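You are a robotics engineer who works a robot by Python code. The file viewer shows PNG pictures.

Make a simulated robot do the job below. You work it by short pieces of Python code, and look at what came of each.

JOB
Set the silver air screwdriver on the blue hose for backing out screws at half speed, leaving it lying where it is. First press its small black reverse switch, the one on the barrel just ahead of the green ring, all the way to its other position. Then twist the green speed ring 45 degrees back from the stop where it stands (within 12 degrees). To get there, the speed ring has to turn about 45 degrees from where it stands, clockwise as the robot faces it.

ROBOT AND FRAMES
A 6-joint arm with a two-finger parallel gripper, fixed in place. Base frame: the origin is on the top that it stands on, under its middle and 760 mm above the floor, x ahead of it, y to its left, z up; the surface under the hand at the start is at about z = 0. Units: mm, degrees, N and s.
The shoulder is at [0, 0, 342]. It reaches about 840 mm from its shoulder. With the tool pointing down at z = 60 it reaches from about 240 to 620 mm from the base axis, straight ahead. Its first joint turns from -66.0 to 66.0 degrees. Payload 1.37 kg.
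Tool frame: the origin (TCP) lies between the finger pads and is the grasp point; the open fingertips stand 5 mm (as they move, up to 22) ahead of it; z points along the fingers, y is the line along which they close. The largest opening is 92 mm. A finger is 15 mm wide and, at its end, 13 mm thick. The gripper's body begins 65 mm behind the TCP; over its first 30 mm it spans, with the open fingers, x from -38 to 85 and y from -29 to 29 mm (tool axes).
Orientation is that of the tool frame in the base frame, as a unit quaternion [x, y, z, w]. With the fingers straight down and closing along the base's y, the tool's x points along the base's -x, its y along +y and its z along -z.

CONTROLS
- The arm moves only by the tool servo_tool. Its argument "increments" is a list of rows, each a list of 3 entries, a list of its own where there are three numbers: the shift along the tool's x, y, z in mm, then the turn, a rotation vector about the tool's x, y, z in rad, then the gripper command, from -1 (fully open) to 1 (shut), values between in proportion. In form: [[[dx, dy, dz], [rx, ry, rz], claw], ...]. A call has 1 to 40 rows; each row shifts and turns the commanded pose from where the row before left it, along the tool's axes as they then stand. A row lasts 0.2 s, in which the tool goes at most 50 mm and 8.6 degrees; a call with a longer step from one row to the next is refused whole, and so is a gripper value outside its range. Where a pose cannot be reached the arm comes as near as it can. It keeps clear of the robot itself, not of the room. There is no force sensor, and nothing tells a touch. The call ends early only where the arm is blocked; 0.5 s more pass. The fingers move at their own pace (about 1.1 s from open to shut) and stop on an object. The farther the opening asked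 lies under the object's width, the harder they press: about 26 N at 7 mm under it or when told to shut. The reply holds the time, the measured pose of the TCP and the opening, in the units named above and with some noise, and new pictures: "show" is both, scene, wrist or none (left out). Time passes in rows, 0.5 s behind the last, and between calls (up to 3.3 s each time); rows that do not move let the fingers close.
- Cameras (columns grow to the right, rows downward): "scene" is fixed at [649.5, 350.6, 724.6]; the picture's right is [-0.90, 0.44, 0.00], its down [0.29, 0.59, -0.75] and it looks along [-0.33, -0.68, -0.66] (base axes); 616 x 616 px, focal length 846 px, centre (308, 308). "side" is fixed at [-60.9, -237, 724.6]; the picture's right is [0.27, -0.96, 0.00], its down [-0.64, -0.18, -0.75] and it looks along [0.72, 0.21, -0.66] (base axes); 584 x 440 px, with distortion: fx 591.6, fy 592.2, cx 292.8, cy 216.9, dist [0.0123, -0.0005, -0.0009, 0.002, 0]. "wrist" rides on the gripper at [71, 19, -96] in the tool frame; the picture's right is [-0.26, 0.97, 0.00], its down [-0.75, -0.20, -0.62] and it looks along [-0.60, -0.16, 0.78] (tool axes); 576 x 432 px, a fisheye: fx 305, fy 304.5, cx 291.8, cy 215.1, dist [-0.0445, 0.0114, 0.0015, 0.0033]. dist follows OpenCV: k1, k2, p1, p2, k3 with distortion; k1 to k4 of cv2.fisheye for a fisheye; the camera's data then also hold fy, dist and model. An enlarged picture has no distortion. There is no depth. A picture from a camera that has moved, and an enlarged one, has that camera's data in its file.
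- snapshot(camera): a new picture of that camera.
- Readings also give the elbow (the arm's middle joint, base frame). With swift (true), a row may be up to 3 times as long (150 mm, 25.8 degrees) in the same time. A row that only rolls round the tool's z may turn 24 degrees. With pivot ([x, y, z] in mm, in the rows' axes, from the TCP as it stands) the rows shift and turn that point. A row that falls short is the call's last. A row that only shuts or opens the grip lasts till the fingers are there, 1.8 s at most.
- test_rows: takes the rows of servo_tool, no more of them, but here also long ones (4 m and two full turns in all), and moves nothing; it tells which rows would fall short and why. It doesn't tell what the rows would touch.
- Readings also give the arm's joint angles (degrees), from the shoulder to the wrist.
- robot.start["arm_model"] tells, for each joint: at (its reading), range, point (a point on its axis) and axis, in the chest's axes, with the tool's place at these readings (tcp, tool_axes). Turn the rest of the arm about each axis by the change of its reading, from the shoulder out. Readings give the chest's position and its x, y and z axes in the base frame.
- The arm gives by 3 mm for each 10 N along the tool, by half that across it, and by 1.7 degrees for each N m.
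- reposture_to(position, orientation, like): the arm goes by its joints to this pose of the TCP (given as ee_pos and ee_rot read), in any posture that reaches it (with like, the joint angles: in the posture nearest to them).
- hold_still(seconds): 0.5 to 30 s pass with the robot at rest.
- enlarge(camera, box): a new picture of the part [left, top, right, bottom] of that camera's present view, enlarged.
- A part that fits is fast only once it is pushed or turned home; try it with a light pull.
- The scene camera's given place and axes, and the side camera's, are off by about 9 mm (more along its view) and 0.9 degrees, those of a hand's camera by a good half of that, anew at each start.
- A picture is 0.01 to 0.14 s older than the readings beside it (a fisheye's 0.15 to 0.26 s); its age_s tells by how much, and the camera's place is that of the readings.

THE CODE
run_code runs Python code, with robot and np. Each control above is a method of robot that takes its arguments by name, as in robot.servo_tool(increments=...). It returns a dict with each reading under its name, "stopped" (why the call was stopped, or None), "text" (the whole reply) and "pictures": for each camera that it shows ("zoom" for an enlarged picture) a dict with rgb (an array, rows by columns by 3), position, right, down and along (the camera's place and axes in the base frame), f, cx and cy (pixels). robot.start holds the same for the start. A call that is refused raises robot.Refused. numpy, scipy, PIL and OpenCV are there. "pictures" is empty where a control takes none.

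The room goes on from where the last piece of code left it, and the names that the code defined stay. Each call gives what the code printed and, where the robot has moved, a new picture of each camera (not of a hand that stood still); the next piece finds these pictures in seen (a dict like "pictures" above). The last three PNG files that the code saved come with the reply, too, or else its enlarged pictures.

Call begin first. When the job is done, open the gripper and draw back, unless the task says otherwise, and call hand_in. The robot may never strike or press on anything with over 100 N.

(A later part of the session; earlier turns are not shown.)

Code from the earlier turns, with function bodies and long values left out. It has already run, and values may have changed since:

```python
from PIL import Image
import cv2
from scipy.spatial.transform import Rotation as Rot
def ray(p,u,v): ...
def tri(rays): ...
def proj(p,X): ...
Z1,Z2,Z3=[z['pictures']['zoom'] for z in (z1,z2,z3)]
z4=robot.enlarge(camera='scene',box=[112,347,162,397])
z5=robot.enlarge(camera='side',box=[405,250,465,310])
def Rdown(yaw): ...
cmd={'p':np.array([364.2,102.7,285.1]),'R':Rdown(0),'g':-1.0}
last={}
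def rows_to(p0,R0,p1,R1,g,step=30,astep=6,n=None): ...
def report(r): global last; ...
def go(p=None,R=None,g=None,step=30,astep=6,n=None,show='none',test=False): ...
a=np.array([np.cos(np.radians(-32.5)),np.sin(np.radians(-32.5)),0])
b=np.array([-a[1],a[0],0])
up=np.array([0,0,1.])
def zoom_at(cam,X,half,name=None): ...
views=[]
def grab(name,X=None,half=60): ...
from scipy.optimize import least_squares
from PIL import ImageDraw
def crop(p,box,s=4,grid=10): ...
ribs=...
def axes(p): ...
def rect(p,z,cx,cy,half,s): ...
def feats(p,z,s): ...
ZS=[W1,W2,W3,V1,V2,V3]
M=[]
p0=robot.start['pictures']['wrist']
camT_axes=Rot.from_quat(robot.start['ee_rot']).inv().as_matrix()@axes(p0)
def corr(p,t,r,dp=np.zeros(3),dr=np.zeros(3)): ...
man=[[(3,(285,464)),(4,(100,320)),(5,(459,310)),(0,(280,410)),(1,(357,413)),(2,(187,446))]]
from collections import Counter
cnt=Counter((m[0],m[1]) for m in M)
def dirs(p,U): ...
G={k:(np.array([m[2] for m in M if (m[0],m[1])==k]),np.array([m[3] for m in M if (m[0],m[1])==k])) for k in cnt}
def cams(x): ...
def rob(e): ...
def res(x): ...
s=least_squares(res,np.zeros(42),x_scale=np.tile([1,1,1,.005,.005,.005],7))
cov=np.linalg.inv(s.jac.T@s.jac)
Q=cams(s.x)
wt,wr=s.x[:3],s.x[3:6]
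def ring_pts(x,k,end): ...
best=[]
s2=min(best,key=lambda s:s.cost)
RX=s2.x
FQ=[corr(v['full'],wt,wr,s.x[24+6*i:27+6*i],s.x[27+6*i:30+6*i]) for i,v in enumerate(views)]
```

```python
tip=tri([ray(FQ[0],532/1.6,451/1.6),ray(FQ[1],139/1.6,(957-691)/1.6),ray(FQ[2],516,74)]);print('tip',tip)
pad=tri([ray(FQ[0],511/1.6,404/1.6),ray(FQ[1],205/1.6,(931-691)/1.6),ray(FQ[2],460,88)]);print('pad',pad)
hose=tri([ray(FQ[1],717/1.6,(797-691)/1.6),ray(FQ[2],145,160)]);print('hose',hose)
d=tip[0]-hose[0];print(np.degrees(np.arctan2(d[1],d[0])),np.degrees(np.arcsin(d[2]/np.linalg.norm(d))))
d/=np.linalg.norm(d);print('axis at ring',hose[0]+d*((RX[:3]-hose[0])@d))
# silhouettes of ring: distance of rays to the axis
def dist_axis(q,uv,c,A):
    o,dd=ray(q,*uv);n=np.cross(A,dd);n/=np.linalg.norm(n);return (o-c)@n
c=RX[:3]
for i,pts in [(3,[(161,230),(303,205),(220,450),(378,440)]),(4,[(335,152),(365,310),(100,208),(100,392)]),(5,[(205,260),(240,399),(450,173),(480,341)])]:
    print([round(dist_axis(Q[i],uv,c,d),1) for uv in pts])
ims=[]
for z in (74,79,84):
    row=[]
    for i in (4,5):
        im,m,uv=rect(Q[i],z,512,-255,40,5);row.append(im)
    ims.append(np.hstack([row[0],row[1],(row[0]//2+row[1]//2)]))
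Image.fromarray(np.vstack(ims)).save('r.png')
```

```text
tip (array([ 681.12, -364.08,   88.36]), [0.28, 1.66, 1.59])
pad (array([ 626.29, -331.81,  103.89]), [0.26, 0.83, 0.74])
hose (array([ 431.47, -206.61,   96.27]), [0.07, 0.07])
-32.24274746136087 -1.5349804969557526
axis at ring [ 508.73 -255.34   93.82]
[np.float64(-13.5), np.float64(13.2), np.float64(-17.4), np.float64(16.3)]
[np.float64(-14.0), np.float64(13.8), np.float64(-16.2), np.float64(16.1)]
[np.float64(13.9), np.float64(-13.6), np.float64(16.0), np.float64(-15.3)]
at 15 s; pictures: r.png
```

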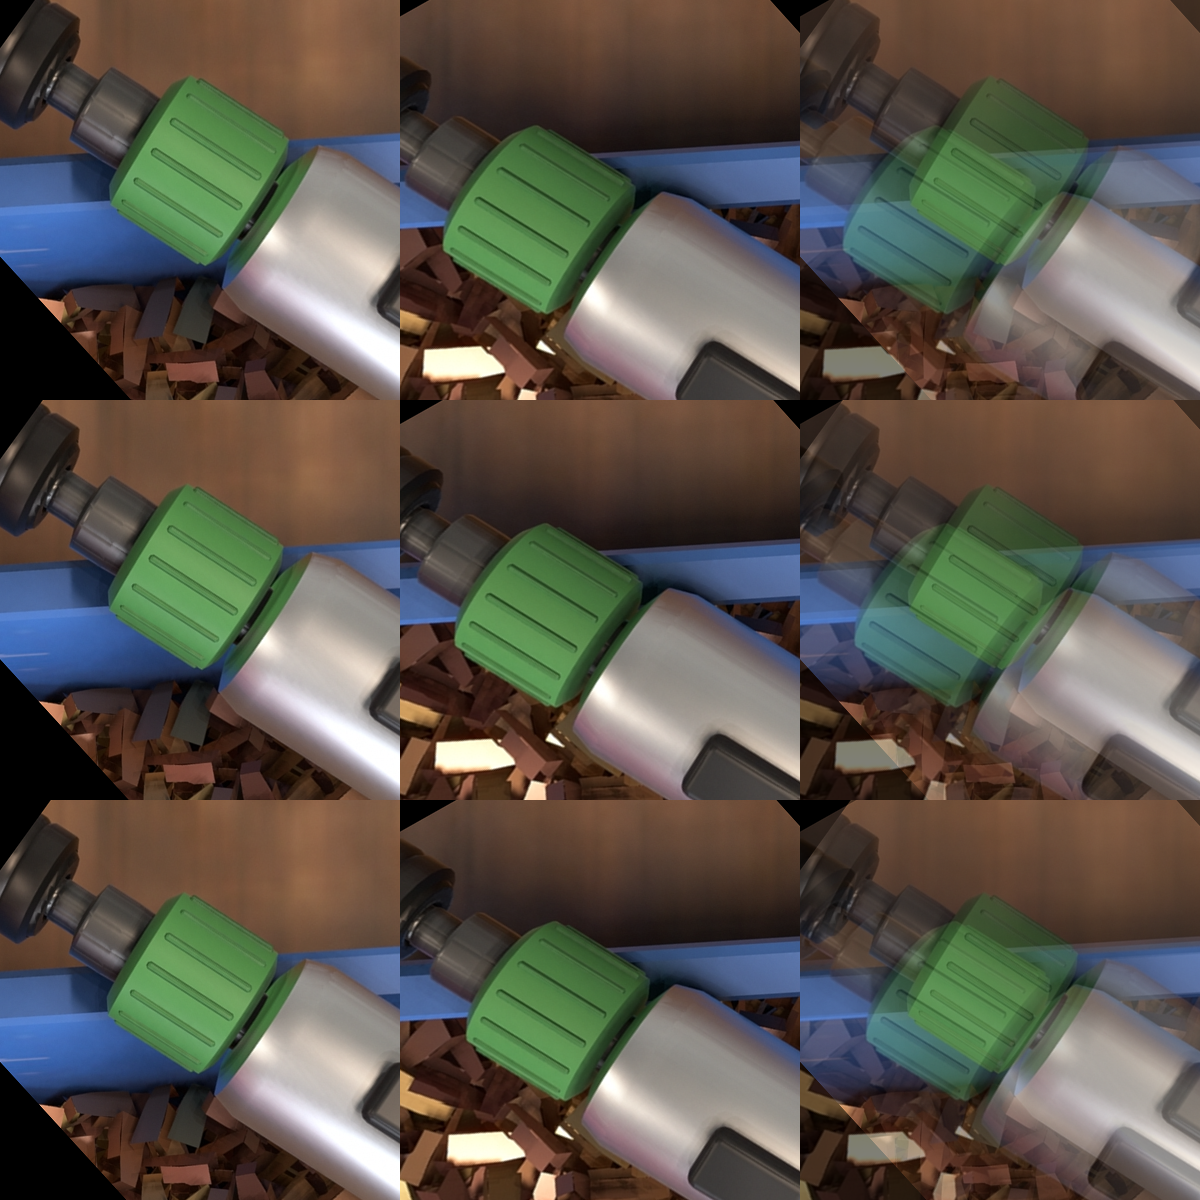

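```python
SW=np.array([546.8,-281.0,113.1])
go(np.array([535,-274,190]),Rdown(-32.5),astep=12)
go(g=1.0)
go(SW+[0,0,22+35],step=10)
robot.hold_still(seconds=0.5)
r=robot.servo_tool(increments=[[[0,0,0],[0,0,0],1]],show='none');report(r)
P=np.array(r['ee_pos'])
A1=zoom_at('wrist',P+[0,0,-30],60,'a1')
A2=zoom_at('scene',np.array([543,-272,135]),40,'a2')
A3=zoom_at('side',np.array([543,-272,135]),35,'a3')
```

```text
t 16.7 pos [ 534.9 -273.3  188.7] err [-0.1  0.7 -1.3] rot err [ 0.08 -0.14  0.23] w 92.2 stopped None J [27.1, 63.0, 0.0, 52.5, 0.1, 64.3, 5.1]
t 18.2 pos [ 534.8 -273.5  188.5] err [-0.2  0.5 -1.5] rot err [ 0.08 -0.14 -0.13] w 0.0 stopped None J [27.1, 63.1, 0.0, 52.5, 0.1, 64.3, 5.5]
t 19.3 pos [ 547.2 -280.7  169.4] err [ 0.4  0.3 -0.7] rot err [ 0.08 -0.14 -0.13] w 0.0 stopped None J [27.2, 68.1, 0.0, 45.3, 0.1, 66.5, 5.4]
t 20.0 pos [ 547.2 -280.6  169.5] err [ 0.4  0.4 -0.6] rot err [ 0.08 -0.14 -0.13] w 0.0 stopped None J [27.2, 68.1, 0.0, 45.4, 0.1, 66.4, 5.4]
at 20 s; pictures: scene, wrist, side, a1.png, a2.png, a3.png
```

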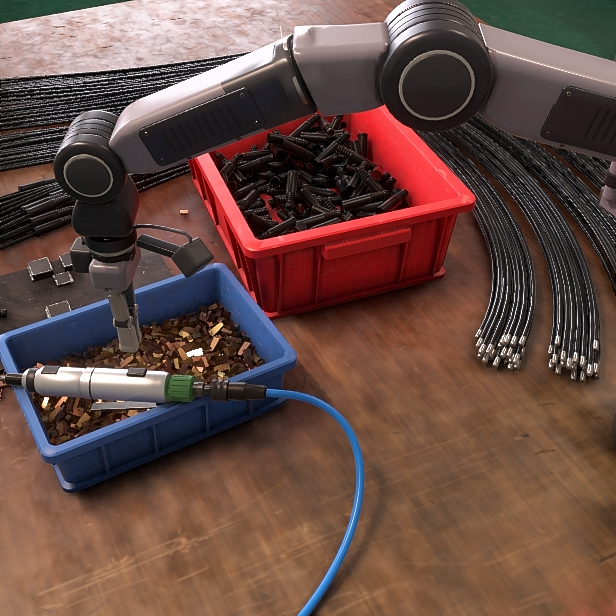

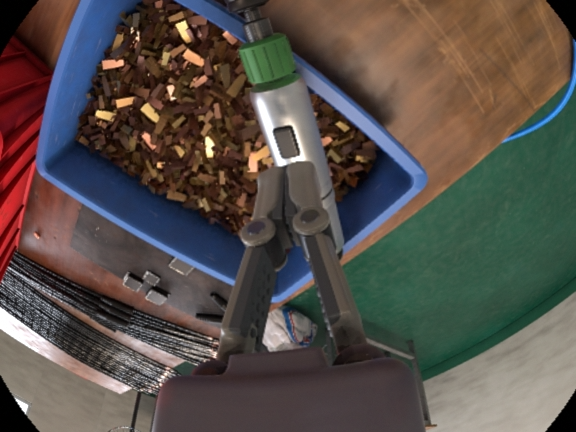

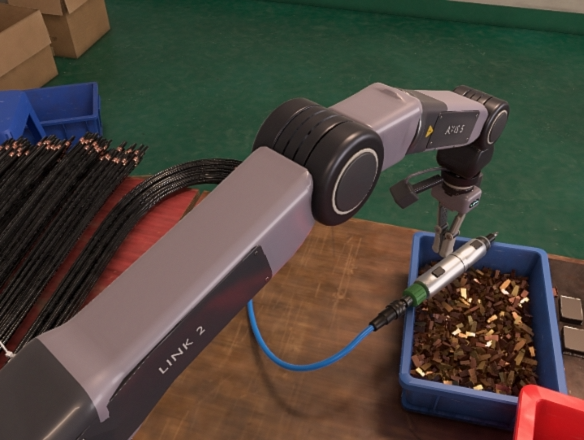

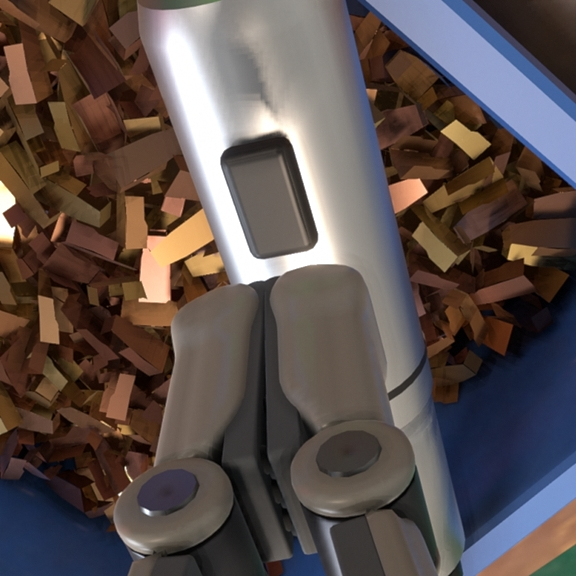

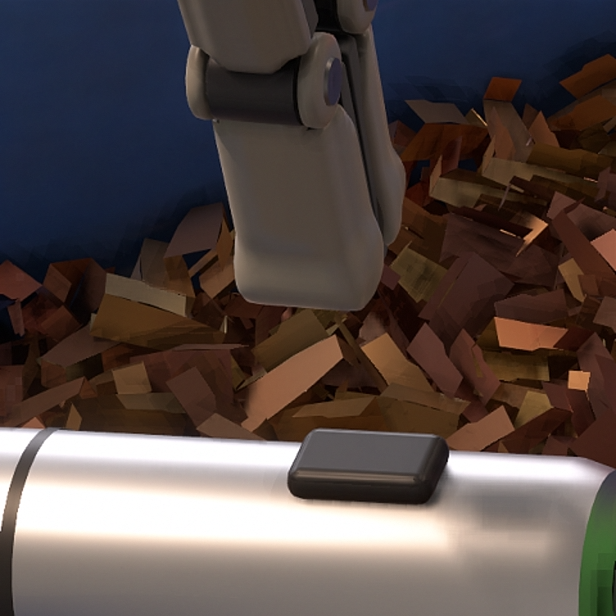

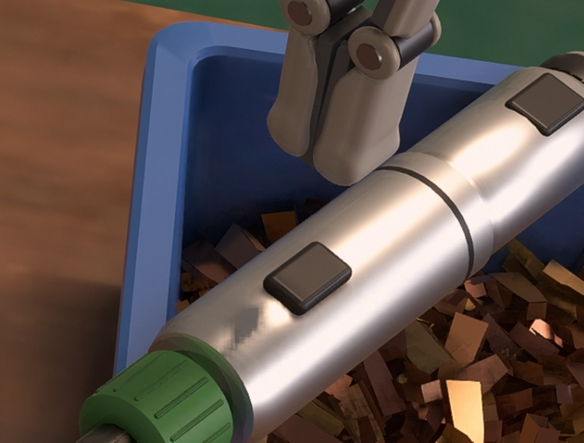

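```python
def pin(p,X,uv):
    o,d=ray(p,*uv);e=(X-o)/np.linalg.norm(X-o)
    R=Rot.from_rotvec(np.cross(d,e)).as_matrix()
    q=dict(p)
    for k in ('right','down','along'): q[k]=R@np.array(p[k])
    return q
a1=corr(A1,wt,wr)
print('switch in A1',proj(a1,SW), 'seen (270,199)')
o,d=ray(a1,270,199);print(o+d*(SW[2]-o[2])/d[2])
a2=pin(A2,SW,(370,450));a3=pin(A3,SW,(309,270));a1p=pin(a1,SW,(270,199))
X,e=tri([ray(a1p,264,281),ray(a3,306,156)]);print(X,e,cmd['R'].inv().apply(X-P))
# pins' centres
for n,(u1,u3) in {'+y':((348,452),(301,13)),'-y':((166,491),(368,55))}.items():
    X,e=tri([ray(a1p,*u1),ray(a3,*u3)]);print(n,X,e,cmd['R'].inv().apply(X-P))
X,e=tri([ray(a1p,348,452),ray(a2,333,81),ray(a3,301,13)]);print(X,e,cmd['R'].inv().apply(X-P))
def draw_box(q,Pp,R,zt,name,hy=13):
    im=Image.fromarray(q['rgb']);dd=ImageDraw.Draw(im)
    for z in (zt,):
        pts=[Pp+R.apply([x,y,z]) for x,y in [(7.5,hy),(7.5,-hy),(-7.5,-hy),(-7.5,hy),(7.5,hy)]]
        dd.line([tuple(p) for p in proj(q,np.array(pts))],fill='red')
    pts=[Pp+R.apply([7.5,0,z]) for z in (zt,zt-30)]
    dd.line([tuple(p) for p in proj(q,np.array(pts))],fill='yellow')
    im.save(name)
for q,n in ((a1p,'a1.png'),(a2,'a2.png'),(a3,'a3.png')): draw_box(q,P,cmd['R'],22,n)
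```

```text
switch in A1 [[275.37 199.33]] seen (270,199)
[ 546.14 -281.52  113.1 ]
[ 540.34 -274.73  153.9 ] [0.52, 0.52] [ 8.94  1.27 15.6 ]
+y [ 544.3  -267.3   190.62] [0.61, 0.61] [  9.59   9.66 -21.12]
-y [ 534.14 -281.73  191.58] [0.6, 0.6] [ 10.4   -7.97 -22.08]
[ 544.85 -267.32  189.66] [0.97, 0.64, 0.35] [  9.12   9.94 -20.16]
at 20 s; pictures: a1.png, a2.png, a3.png
```

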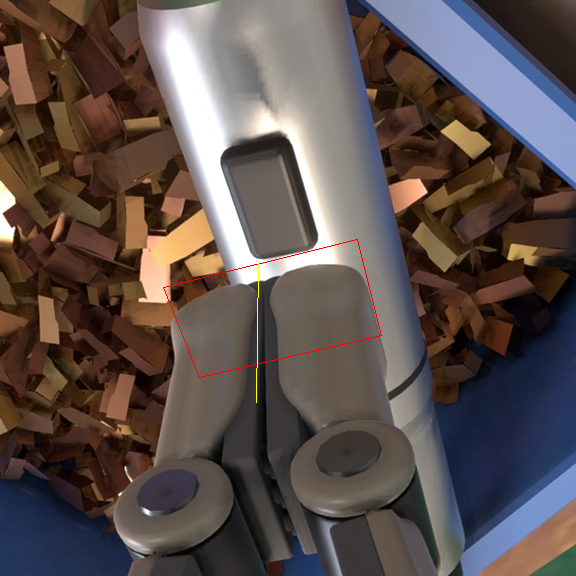

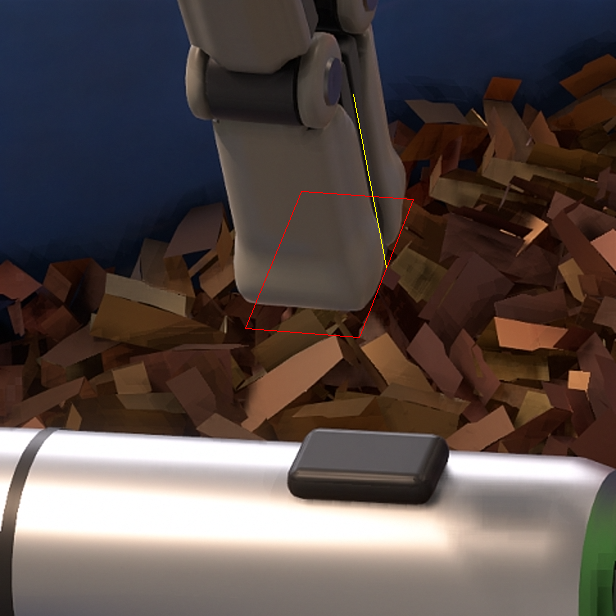

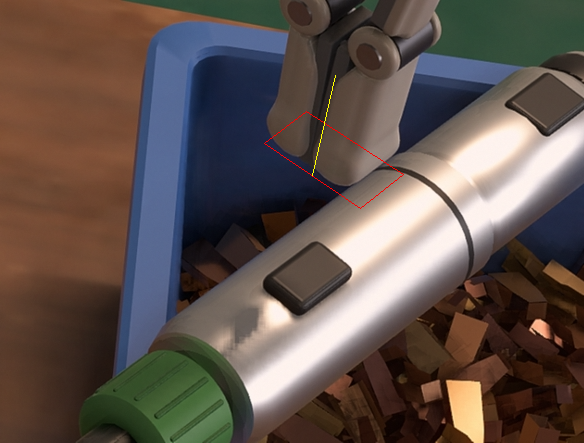

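```python
PS=np.array([546.8,-281.0,0])-b*1.0+a*0.3
go(PS+[0,0,138.5],step=6)
r=robot.servo_tool(increments=[[[0,0,0],[0,0,0],1]],show='none');report(r)
def looks(tag='',X=np.array([543,-272,116]),h2=25,h3=22):
    global B1,B2,B3
    B1=zoom_at('wrist',np.array(last['ee_pos'])+cmd['R'].apply([0,0,20]),45,'b1')
    B2=zoom_at('scene',X,h2,'b2')
    B3=zoom_at('side',X,h3,'b3')
looks()
```

```text
t 21.6 pos [ 547.8 -283.1  138.4] err [ 1.28 -1.1  -0.1 ] rot err [ 0.08 -0.14 -0.13] w 0.0 stopped None J [27.3, 71.2, 0.0, 45.0, 0.1, 63.8, 5.3]
t 21.9 pos [ 547.8 -283.1  138.4] err [ 1.28 -1.1  -0.1 ] rot err [ 0.08 -0.14 -0.13] w 0.0 stopped None J [27.3, 71.1, 0.0, 45.0, 0.1, 63.8, 5.3]
at 22 s; pictures: scene, wrist, side, b1.png, b2.png, b3.png
```

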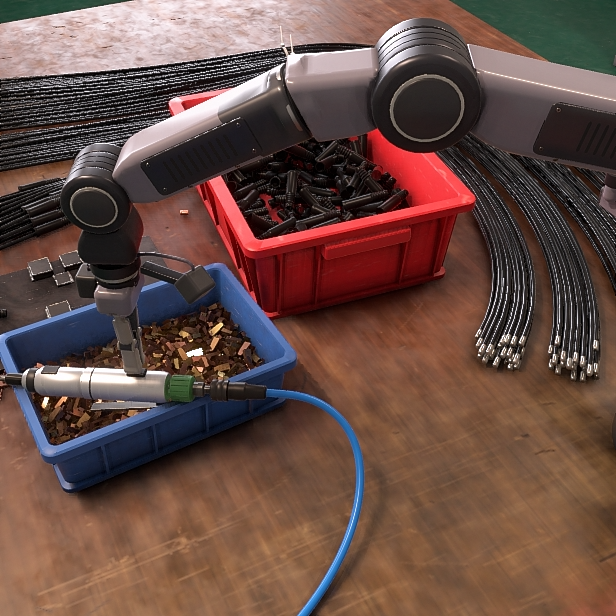

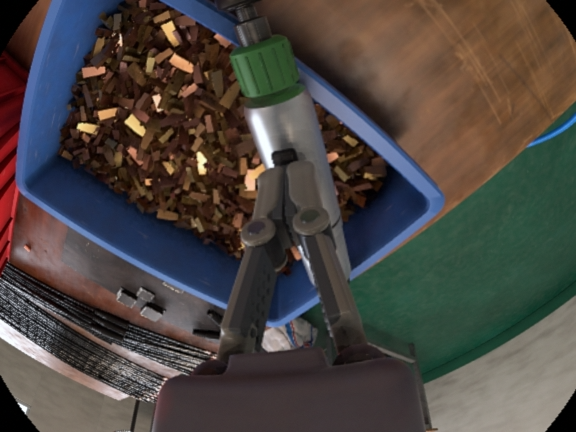

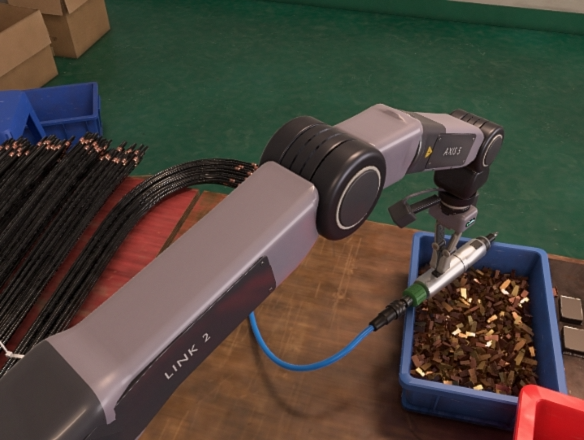

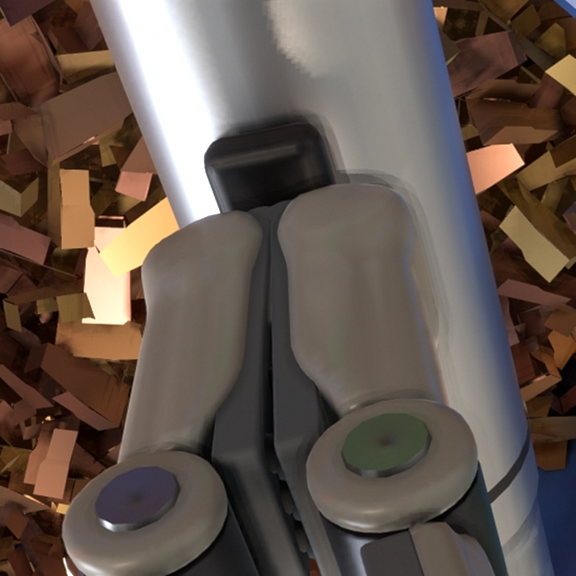

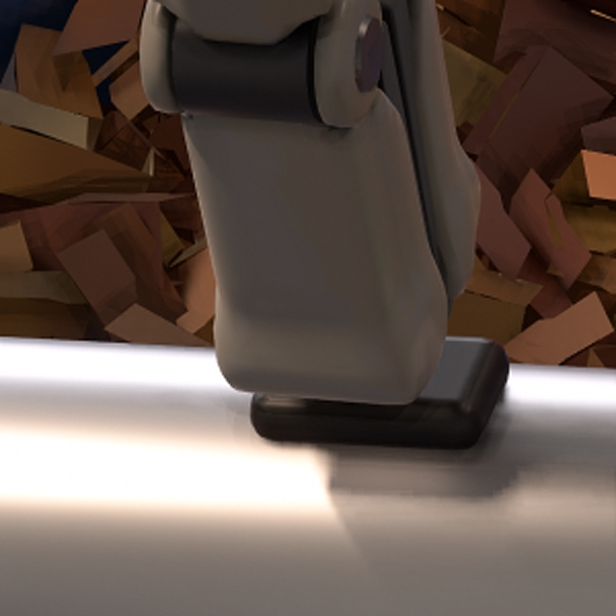

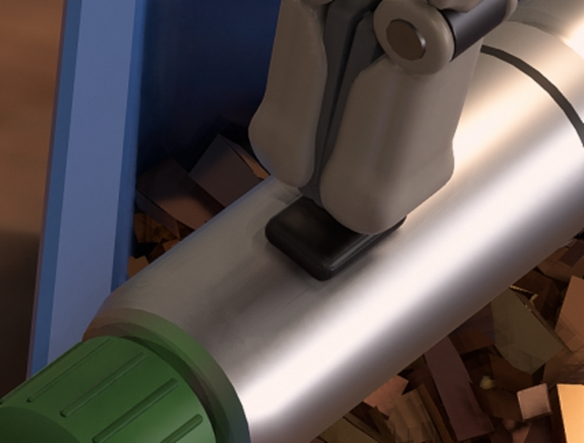

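```python
PS=PS-a*1.5
def sheet(ims,name,cols=3,s=400,labels=None):
    T=[]
    for i,im in enumerate(ims):
        h,w=im.shape[:2];t=cv2.resize(im,(s,int(s*h/w)),interpolation=cv2.INTER_AREA).copy()
        if labels: cv2.putText(t,str(labels[i]),(5,20),cv2.FONT_HERSHEY_SIMPLEX,.6,(255,255,0),2)
        T.append(t)
    while len(T)%cols: T.append(np.zeros_like(T[0]))
    Image.fromarray(np.vstack([np.hstack(T[i:i+cols]) for i in range(0,len(T),cols)])).save(name)
S=[];D=[];L=[]
def snap2(l):
    S.append(robot.enlarge(camera='scene',box=[112,347,162,397])['pictures']['zoom']['rgb'])
    D.append(robot.enlarge(camera='side',box=[412,252,465,292])['pictures']['zoom']['rgb']);L.append(l)
for z in (136,134,132.5,131,130,129):
    go(PS+[0,0,z]);snap2(z)
sheet(S,'s.png',labels=L);sheet(D,'d.png',labels=L)
```

```text
t 22.5 pos [ 545.8 -282.1  134.7] err [ 0.55 -0.9  -1.3 ] rot err [ 0.08 -0.14 -0.13] w 0.0 stopped None J [27.3, 71.0, 0.0, 46.0, 0.1, 62.9, 5.3]
t 23.1 pos [ 546.2 -282.1  134.3] err [ 0.95 -0.9   0.3 ] rot err [ 0.08 -0.14 -0.13] w 0.0 stopped None J [27.3, 71.1, 0.0, 45.9, 0.1, 62.8, 5.3]
t 23.4 pos [ 545.2 -281.5  132.5] err [-0.05 -0.3   0.  ] rot err [ 0.08 -0.14 -0.13] w 0.0 stopped None J [27.3, 71.2, 0.0, 45.9, 0.1, 62.7, 5.3]
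t 23.8 pos [ 545.3 -281.5  132.3] err [ 0.05 -0.3   1.3 ] rot err [ 0.08 -0.14 -0.13] w 0.0 stopped None J [27.3, 71.3, 0.0, 45.8, 0.1, 62.8, 5.2]
t 24.2 pos [ 545.5 -281.6  132.2] err [ 0.25 -0.4   2.2 ] rot err [ 0.08 -0.14 -0.13] w 0.0 stopped None J [27.3, 71.4, 0.0, 45.7, 0.1, 62.8, 5.2]
t 24.6 pos [ 545.6 -281.7  132.1] err [ 0.35 -0.5   3.1 ] rot err [-0.06 -0.22 -0.13] w 0.0 stopped None J [27.4, 71.3, 0.0, 45.9, 0.1, 62.6, 5.2]
at 25 s; pictures: scene, wrist, side, s.png, d.png
```

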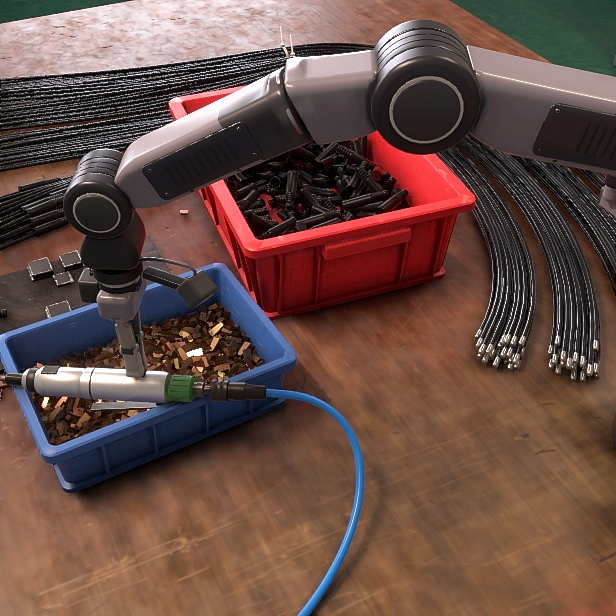

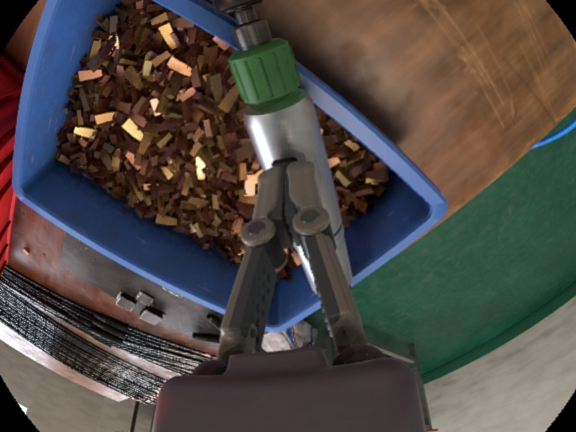

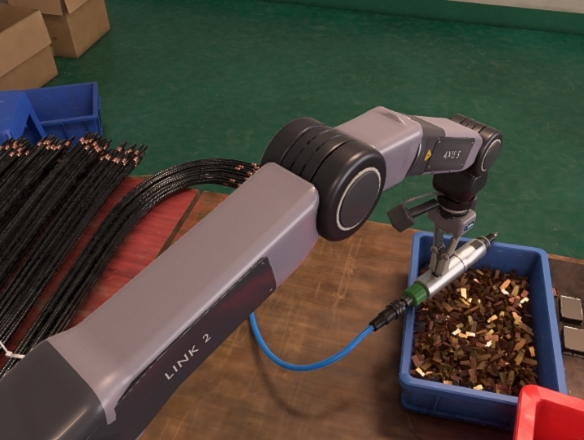

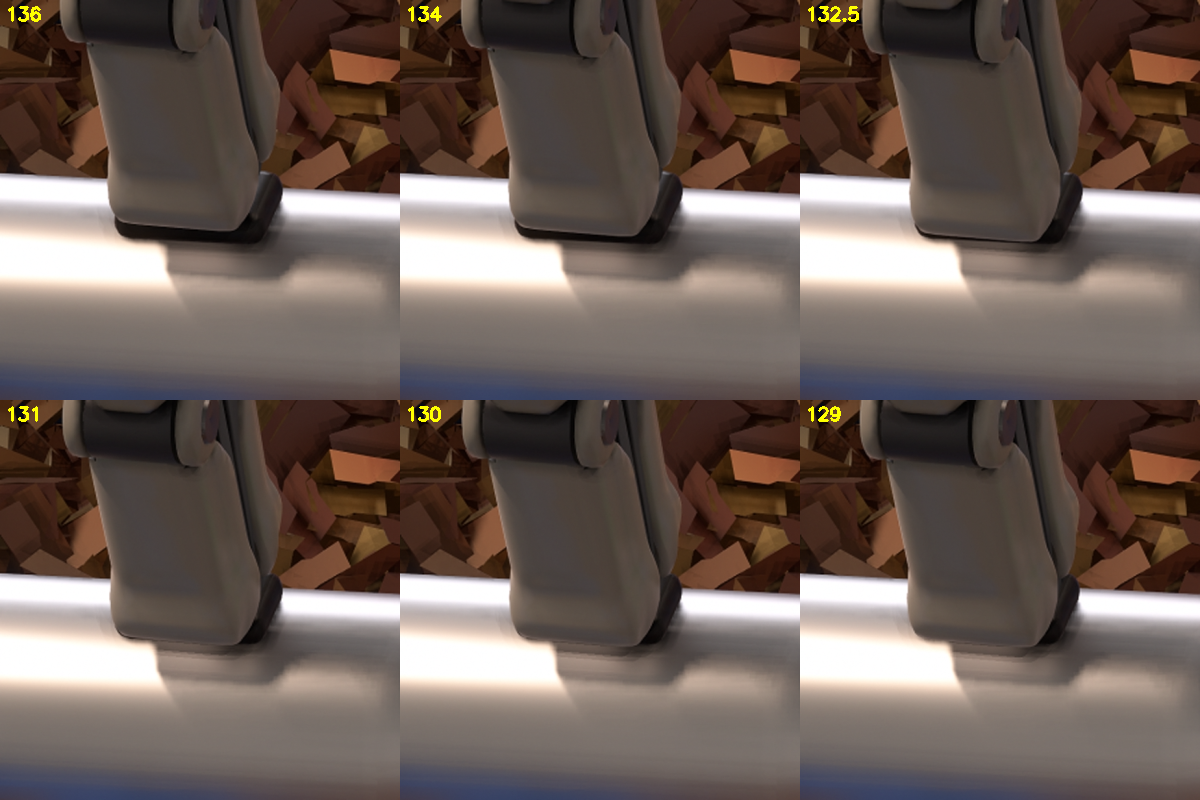

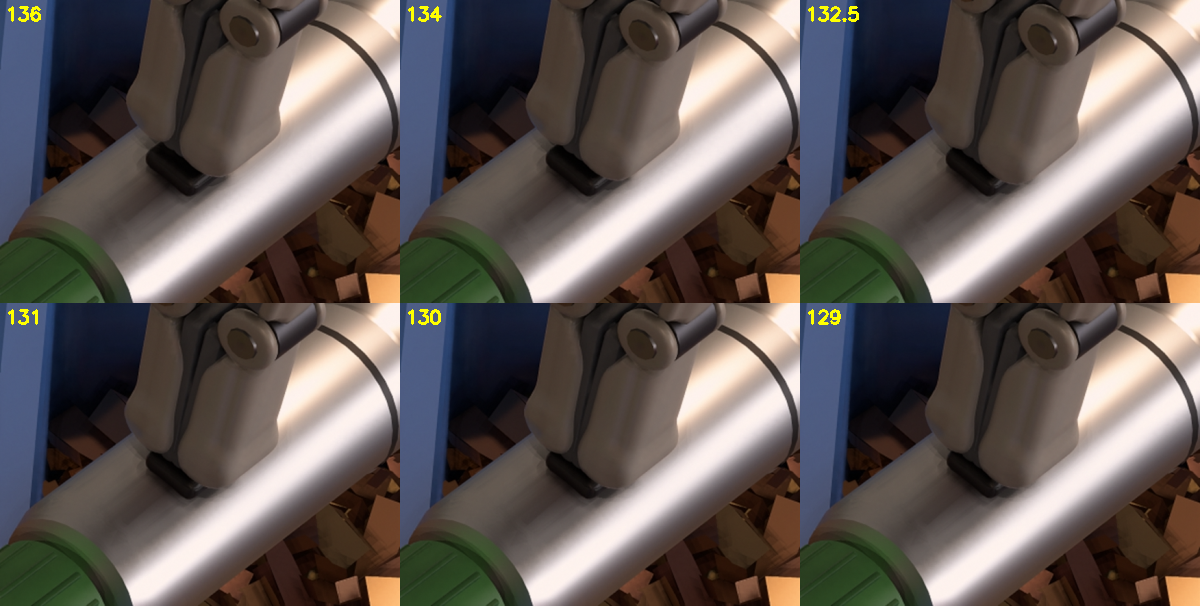

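```python
S=S[-1:];D=D[-1:];L=L[-1:]
for z in (128,127):
    go(PS+[0,0,z]);snap2(z)
r=robot.hold_still(seconds=0.5);report(r)
sheet(S,'s.png',labels=L);sheet(D,'d.png',labels=L)
```

```text
t 25.3 pos [ 546.2 -281.7  132.7] err [ 0.95 -0.5   4.7 ] rot err [ 0.01 -0.36 -0.24] w 0.0 stopped None J [27.3, 71.3, 0.0, 46.0, 0.1, 62.5, 5.3]
t 25.7 pos [ 546.1 -281.9  132.7] err [ 0.85 -0.7   5.7 ] rot err [ 0.01 -0.36 -0.24] w 0.0 stopped None J [27.3, 71.3, 0.0, 45.9, 0.1, 62.5, 5.3]
t 26.2 pos [ 546.1 -282.   132.7] err [ 0.85 -0.8   5.7 ] rot err [ 0.01 -0.36 -0.24] w 0.0 stopped None J [27.3, 71.3, 0.0, 45.9, 0.1, 62.5, 5.3]
at 26 s; pictures: scene, wrist, side, s.png, d.png
```

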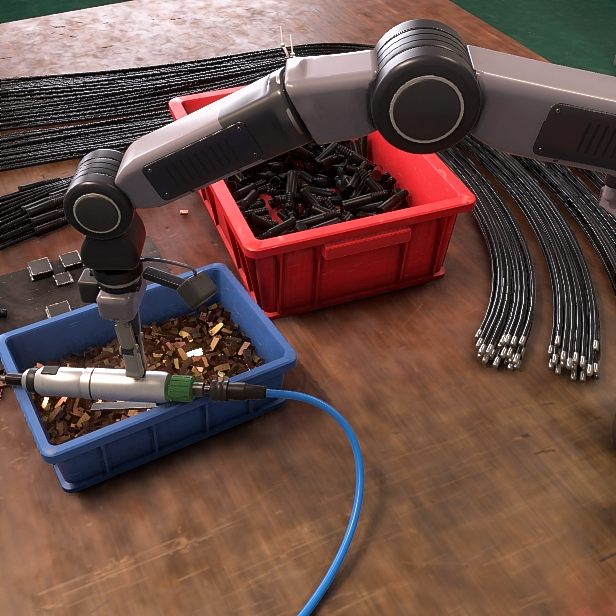

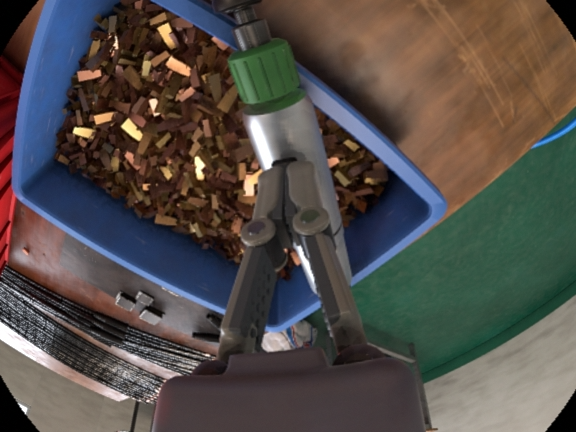

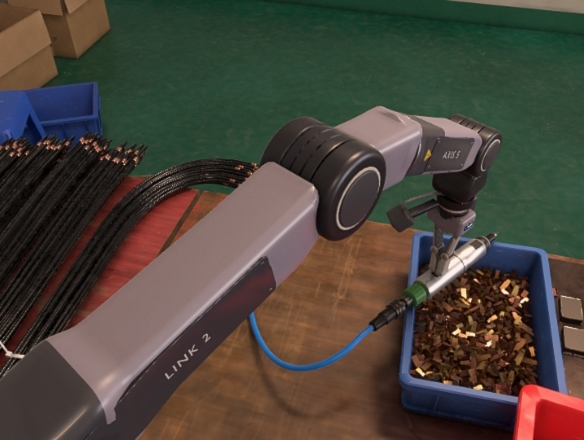

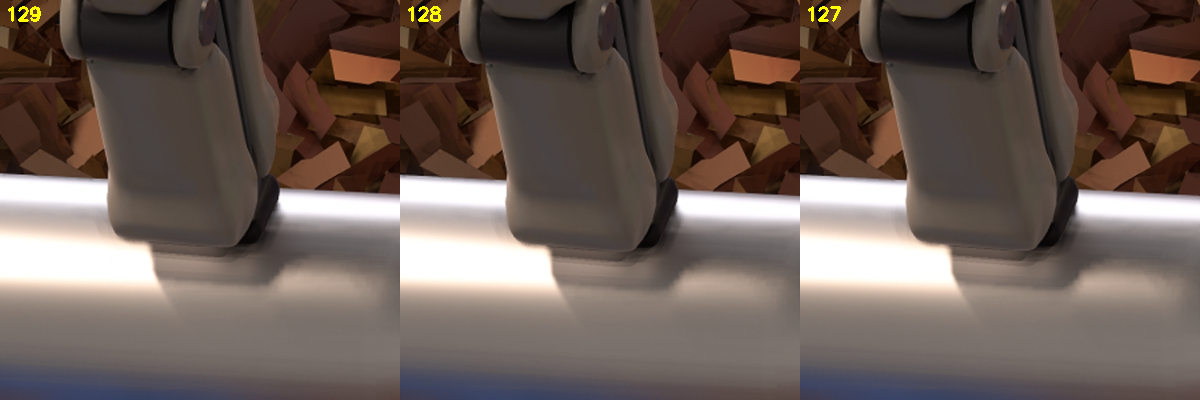

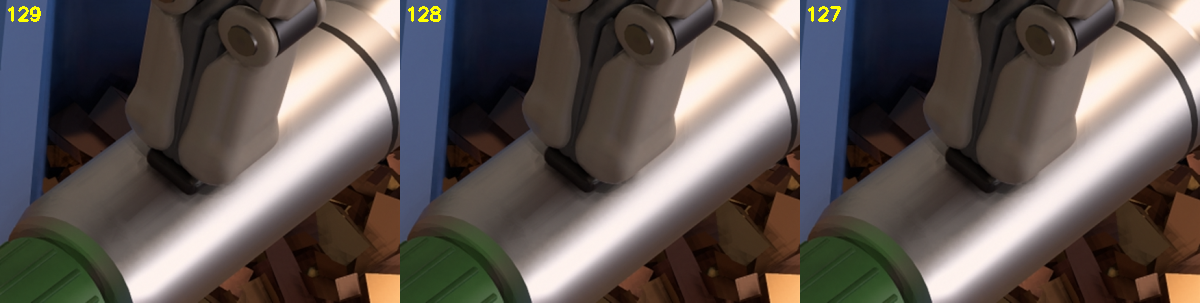

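```python
go(PS+[0,0,136],step=3)
go(PS+[0,0,175],step=10)
n4=robot.enlarge(camera='scene',box=[112,347,162,397])['pictures']['zoom']
n5=robot.enlarge(camera='side',box=[405,250,465,310])['pictures']['zoom']
Z4=z4['pictures']['zoom'];Z5=z5['pictures']['zoom']
def diff(x,y): return np.clip(128+2*(x.astype(int)-y.astype(int)),0,255).astype(np.uint8)
sheet([Z4['rgb'],n4['rgb'],diff(n4['rgb'],Z4['rgb'])],'s.png',s=560)
sheet([Z5['rgb'],n5['rgb'],diff(n5['rgb'],Z5['rgb'])],'d.png',s=560)
```

```text
t 27.1 pos [ 544.1 -279.9  134.4] err [-1.15  1.3  -1.6 ] rot err [ 0.    0.   -0.02] w 0.0 stopped None J [27.3, 70.8, 0.0, 46.5, 0.1, 62.6, 5.3]
t 28.4 pos [ 545.2 -281.   175.1] err [-0.05  0.2   0.1 ] rot err [ 0.    0.   -0.02] w 0.0 stopped None J [27.3, 67.3, 0.0, 46.0, 0.1, 66.6, 5.3]
at 28 s; pictures: scene, wrist, side, s.png, d.png
```

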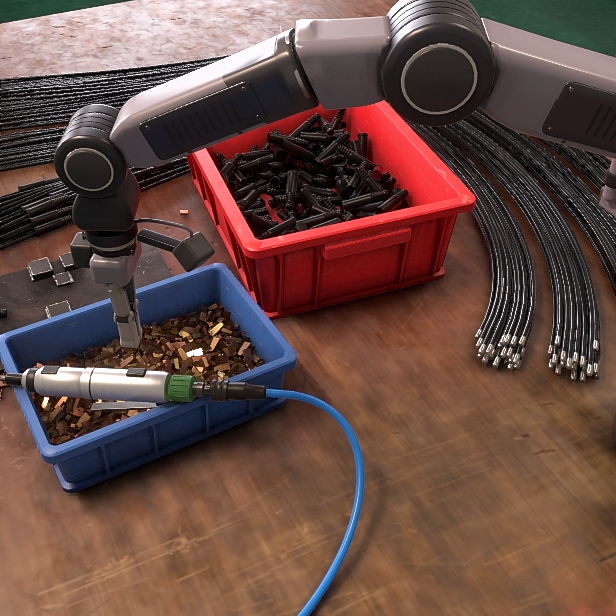

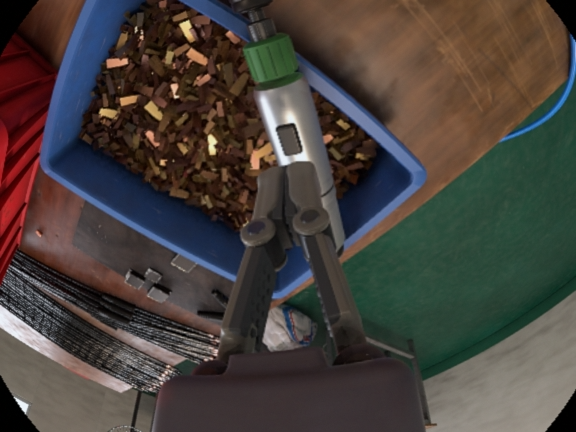

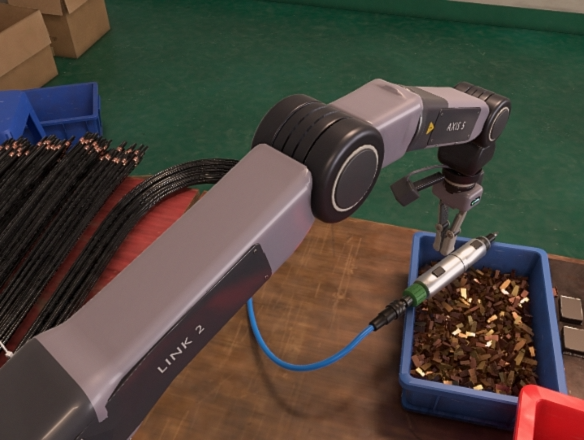

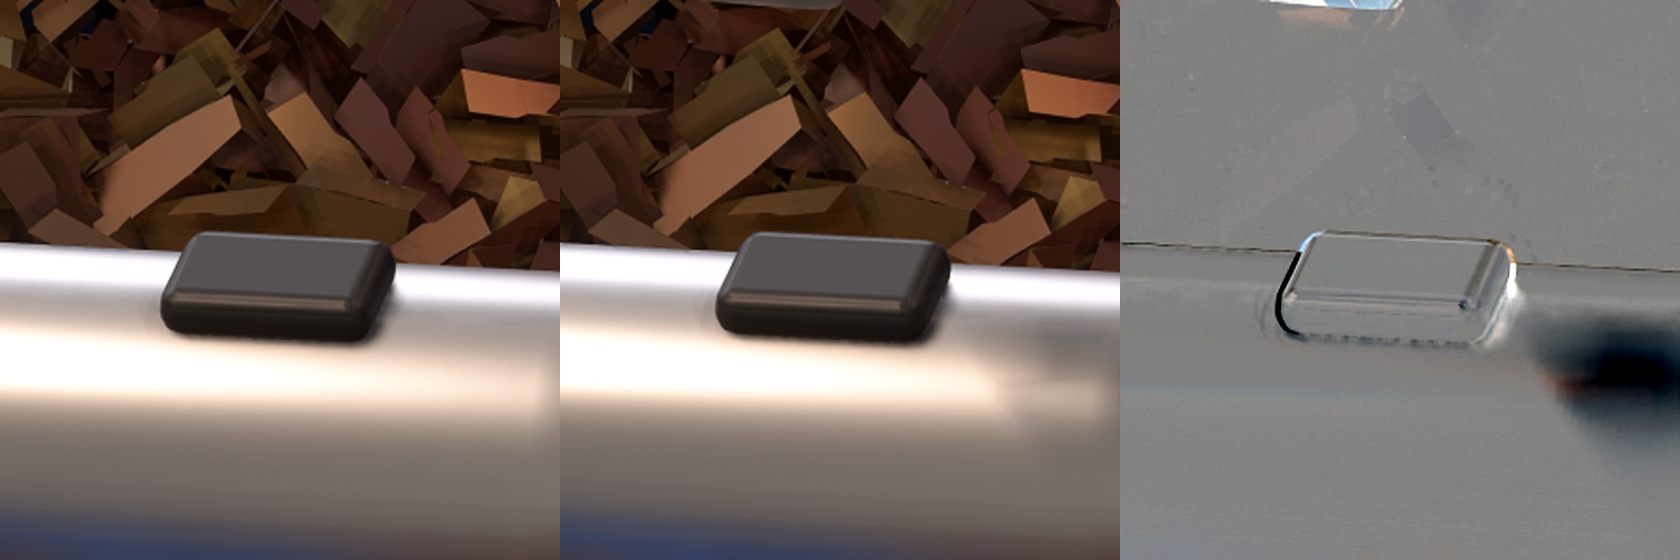

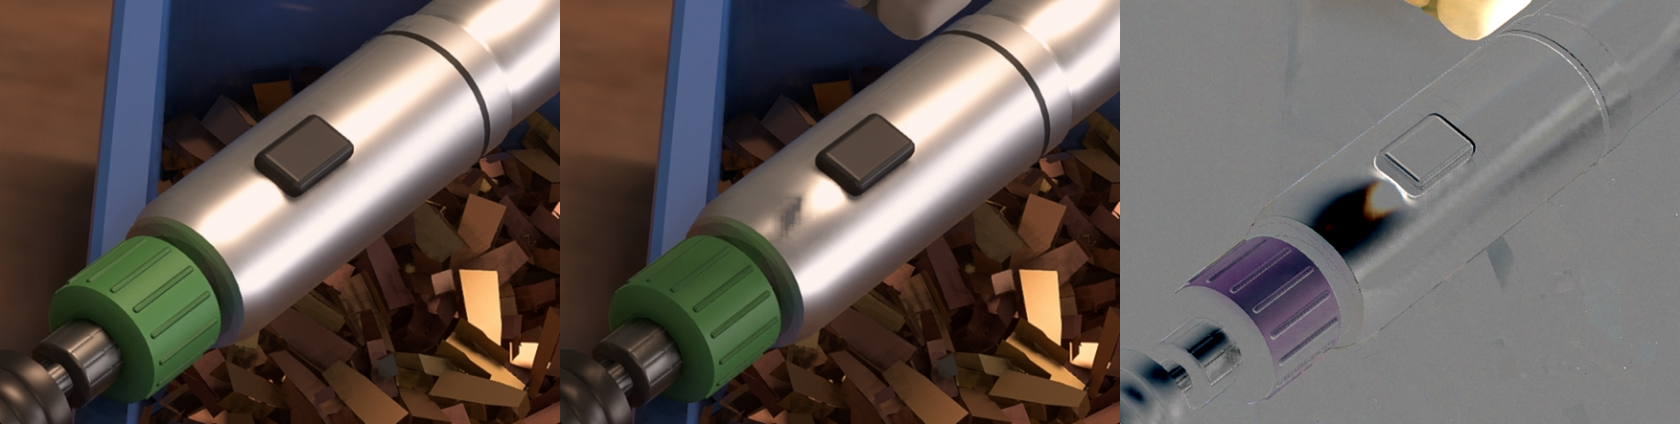

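```python
def shift(A,B,box,mode=cv2.MOTION_TRANSLATION):
    g=lambda im:cv2.GaussianBlur(cv2.cvtColor(im,cv2.COLOR_RGB2GRAY).astype(np.float32),(0,0),1.0)
    l,t,r_,b_=box;T=g(A)[t:b_,l:r_]
    W=np.array([[1,0,l],[0,1,t]],np.float32)
    cc,W=cv2.findTransformECC(T,g(B),W,mode,(3,200,1e-6),None,1)
    c=np.array([(r_-l)/2,(b_-t)/2,1]);return (W@c-c[:2]-[l,t]).round(2),round(float(np.degrees(np.arctan2(W[1,0],W[0,0]))),2),round(cc,3)
n1=robot.enlarge(camera='scene',box=[0,310,290,460])['pictures']['zoom']
n2=robot.enlarge(camera='scene',box=[110,335,230,435])['pictures']['zoom']
print('scene 11.8px/mm switch',shift(Z4['rgb'],n4['rgb'],(170,245,440,370),cv2.MOTION_EUCLIDEAN))
print('scene 5px/mm switch',shift(Z2['rgb'],n2['rgb'],(78,212,195,272)),'coupler',shift(Z2['rgb'],n2['rgb'],(470,270,560,390)))
print('scene 2px/mm switch',shift(Z1['rgb'],n1['rgb'],(262,266,318,294)),'pad',shift(Z1['rgb'],n1['rgb'],(80,260,135,292)),'line',shift(Z1['rgb'],n1['rgb'],(180,265,210,340)))
print('side switch',shift(Z5['rgb'],n5['rgb'],(262,115,375,200)),'line',shift(Z5['rgb'],n5['rgb'],(410,35,520,160)))
print(proj(Z5,SW+a)-proj(Z5,SW),proj(Z5,SW+up)-proj(Z5,SW),proj(Z4,SW+a)-proj(Z4,SW),proj(Z4,SW+up)-proj(Z4,SW))
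im=np.vstack([cv2.resize(x['rgb'][235:395,150:470],None,fx=3,fy=3,interpolation=cv2.INTER_CUBIC) for x in (Z4,n4)])
Image.fromarray(im).save('s.png')
```

```text
scene 11.8px/mm switch (array([-5.21,  0.4 ]), 0.01, 0.999)
scene 5px/mm switch (array([-2.19,  0.21]), 0.0, 0.999) coupler (array([-0.45,  0.04]), 0.0, 0.913)
scene 2px/mm switch (array([-0.95,  0.07]), 0.0, 0.997) pad (array([-0.23,  0.04]), 0.0, 0.998) line (array([-0.26,  0.03]), 0.0, 0.998)
side switch (array([ 0.98, -1.23]), 0.0, 0.999) line (array([-0.28, -0.76]), 0.0, 0.998)
[[ 3.27 -2.55]] [[ 0.87 -3.6 ]] [[-11.78  -0.95]] [[-1.71 -8.57]]
at 28 s; pictures: s.png
```

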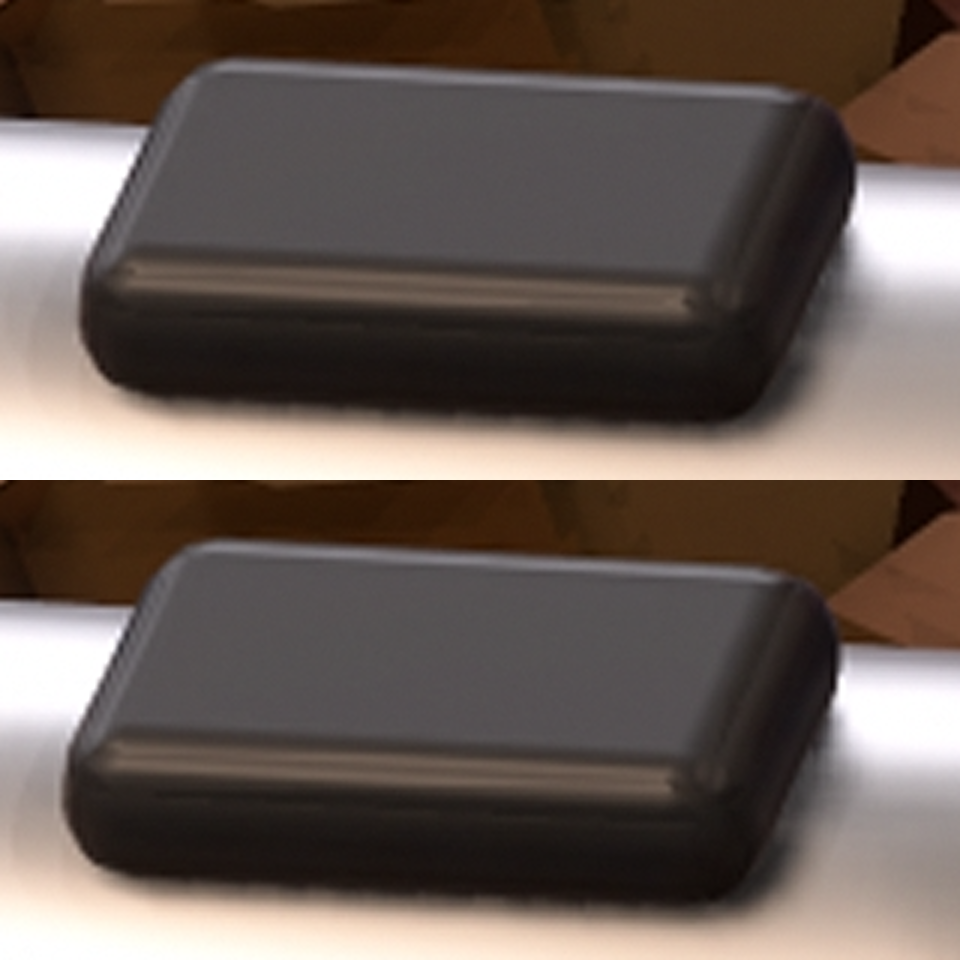

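```python
BOX=[80,330,200,450]
def mon(l):
    z=robot.enlarge(camera='scene',box=[85,335,185,435])['pictures']['zoom']
    S.append(z['rgb'][120:430]);L.append(l)
    D.append(robot.enlarge(camera='side',box=[412,252,465,292])['pictures']['zoom']['rgb'])
    zz=robot.enlarge(camera='scene',box=[0,310,290,460])['pictures']['zoom']
    try:
        print('   barrel (px, 2/mm): pad',shift(Z1['rgb'],zz['rgb'],(80,260,135,292))[0],'coupler',shift(Z1['rgb'],zz['rgb'],(440,292,570,345))[0])
    except Exception as e: print('fail')
S=[];D=[];L=[]
go(PS+[0,0,137],step=8)
go(PS+[0,0,133],step=2)
go(PS+[0,0,129.5],step=2);mon(0)
for s_ in (1.5,3,4.5):
    go(PS+a*s_+[0,0,129.5],n=2);mon(s_)
sheet(S,'s.png',cols=2,s=616,labels=L);sheet(D,'d.png',cols=2,s=584,labels=L)
```

```text
t 29.7 pos [ 544.8 -280.7  137.2] err [-0.45  0.5   0.2 ] rot err [-0.03 -0.11 -0.02] w 0.0 stopped None J [27.3, 70.7, 0.0, 46.4, 0.1, 62.7, 5.3]
t 30.4 pos [ 543.8 -280.8  133. ] err [-1.45  0.4   0.  ] rot err [ 0.    0.   -0.02] w 0.0 stopped None J [27.3, 71.0, 0.0, 46.4, 0.1, 62.5, 5.3]
t 30.9 pos [ 544.2 -280.9  132.7] err [-1.05  0.3   3.2 ] rot err [-0.03 -0.11 -0.02] w 0.0 stopped None J [27.3, 71.1, 0.0, 46.2, 0.1, 62.5, 5.3]
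   barrel (px, 2/mm): pad [-0.3   0.12] coupler [-0.26  0.07]
t 31.5 pos [ 547.1 -281.1  133.1] err [0.58 0.9  3.6 ] rot err [-0.03 -0.11 -0.02] w 0.0 stopped None J [27.3, 71.6, 0.0, 45.2, 0.1, 63.0, 5.3]
   barrel (px, 2/mm): pad [-0.4   0.21] coupler [-0.31  0.14]
t 32.1 pos [ 549.5 -283.1  131.2] err [ 1.72 -0.29  1.7 ] rot err [ 0.    0.   -0.02] w 0.0 stopped None J [27.3, 72.0, 0.0, 44.2, 0.1, 63.6, 5.3]
   barrel (px, 2/mm): pad [-0.46  0.27] coupler [-0.38  0.22]
t 32.6 pos [ 549.3 -282.   133.4] err [0.25 1.62 3.9 ] rot err [-0.03 -0.11 -0.02] w 0.0 stopped None J [27.3, 72.4, 0.0, 43.4, 0.1, 64.1, 5.3]
   barrel (px, 2/mm): pad [-0.55  0.35] coupler [-0.45  0.25]
at 33 s; pictures: scene, wrist, side, s.png, d.png
```

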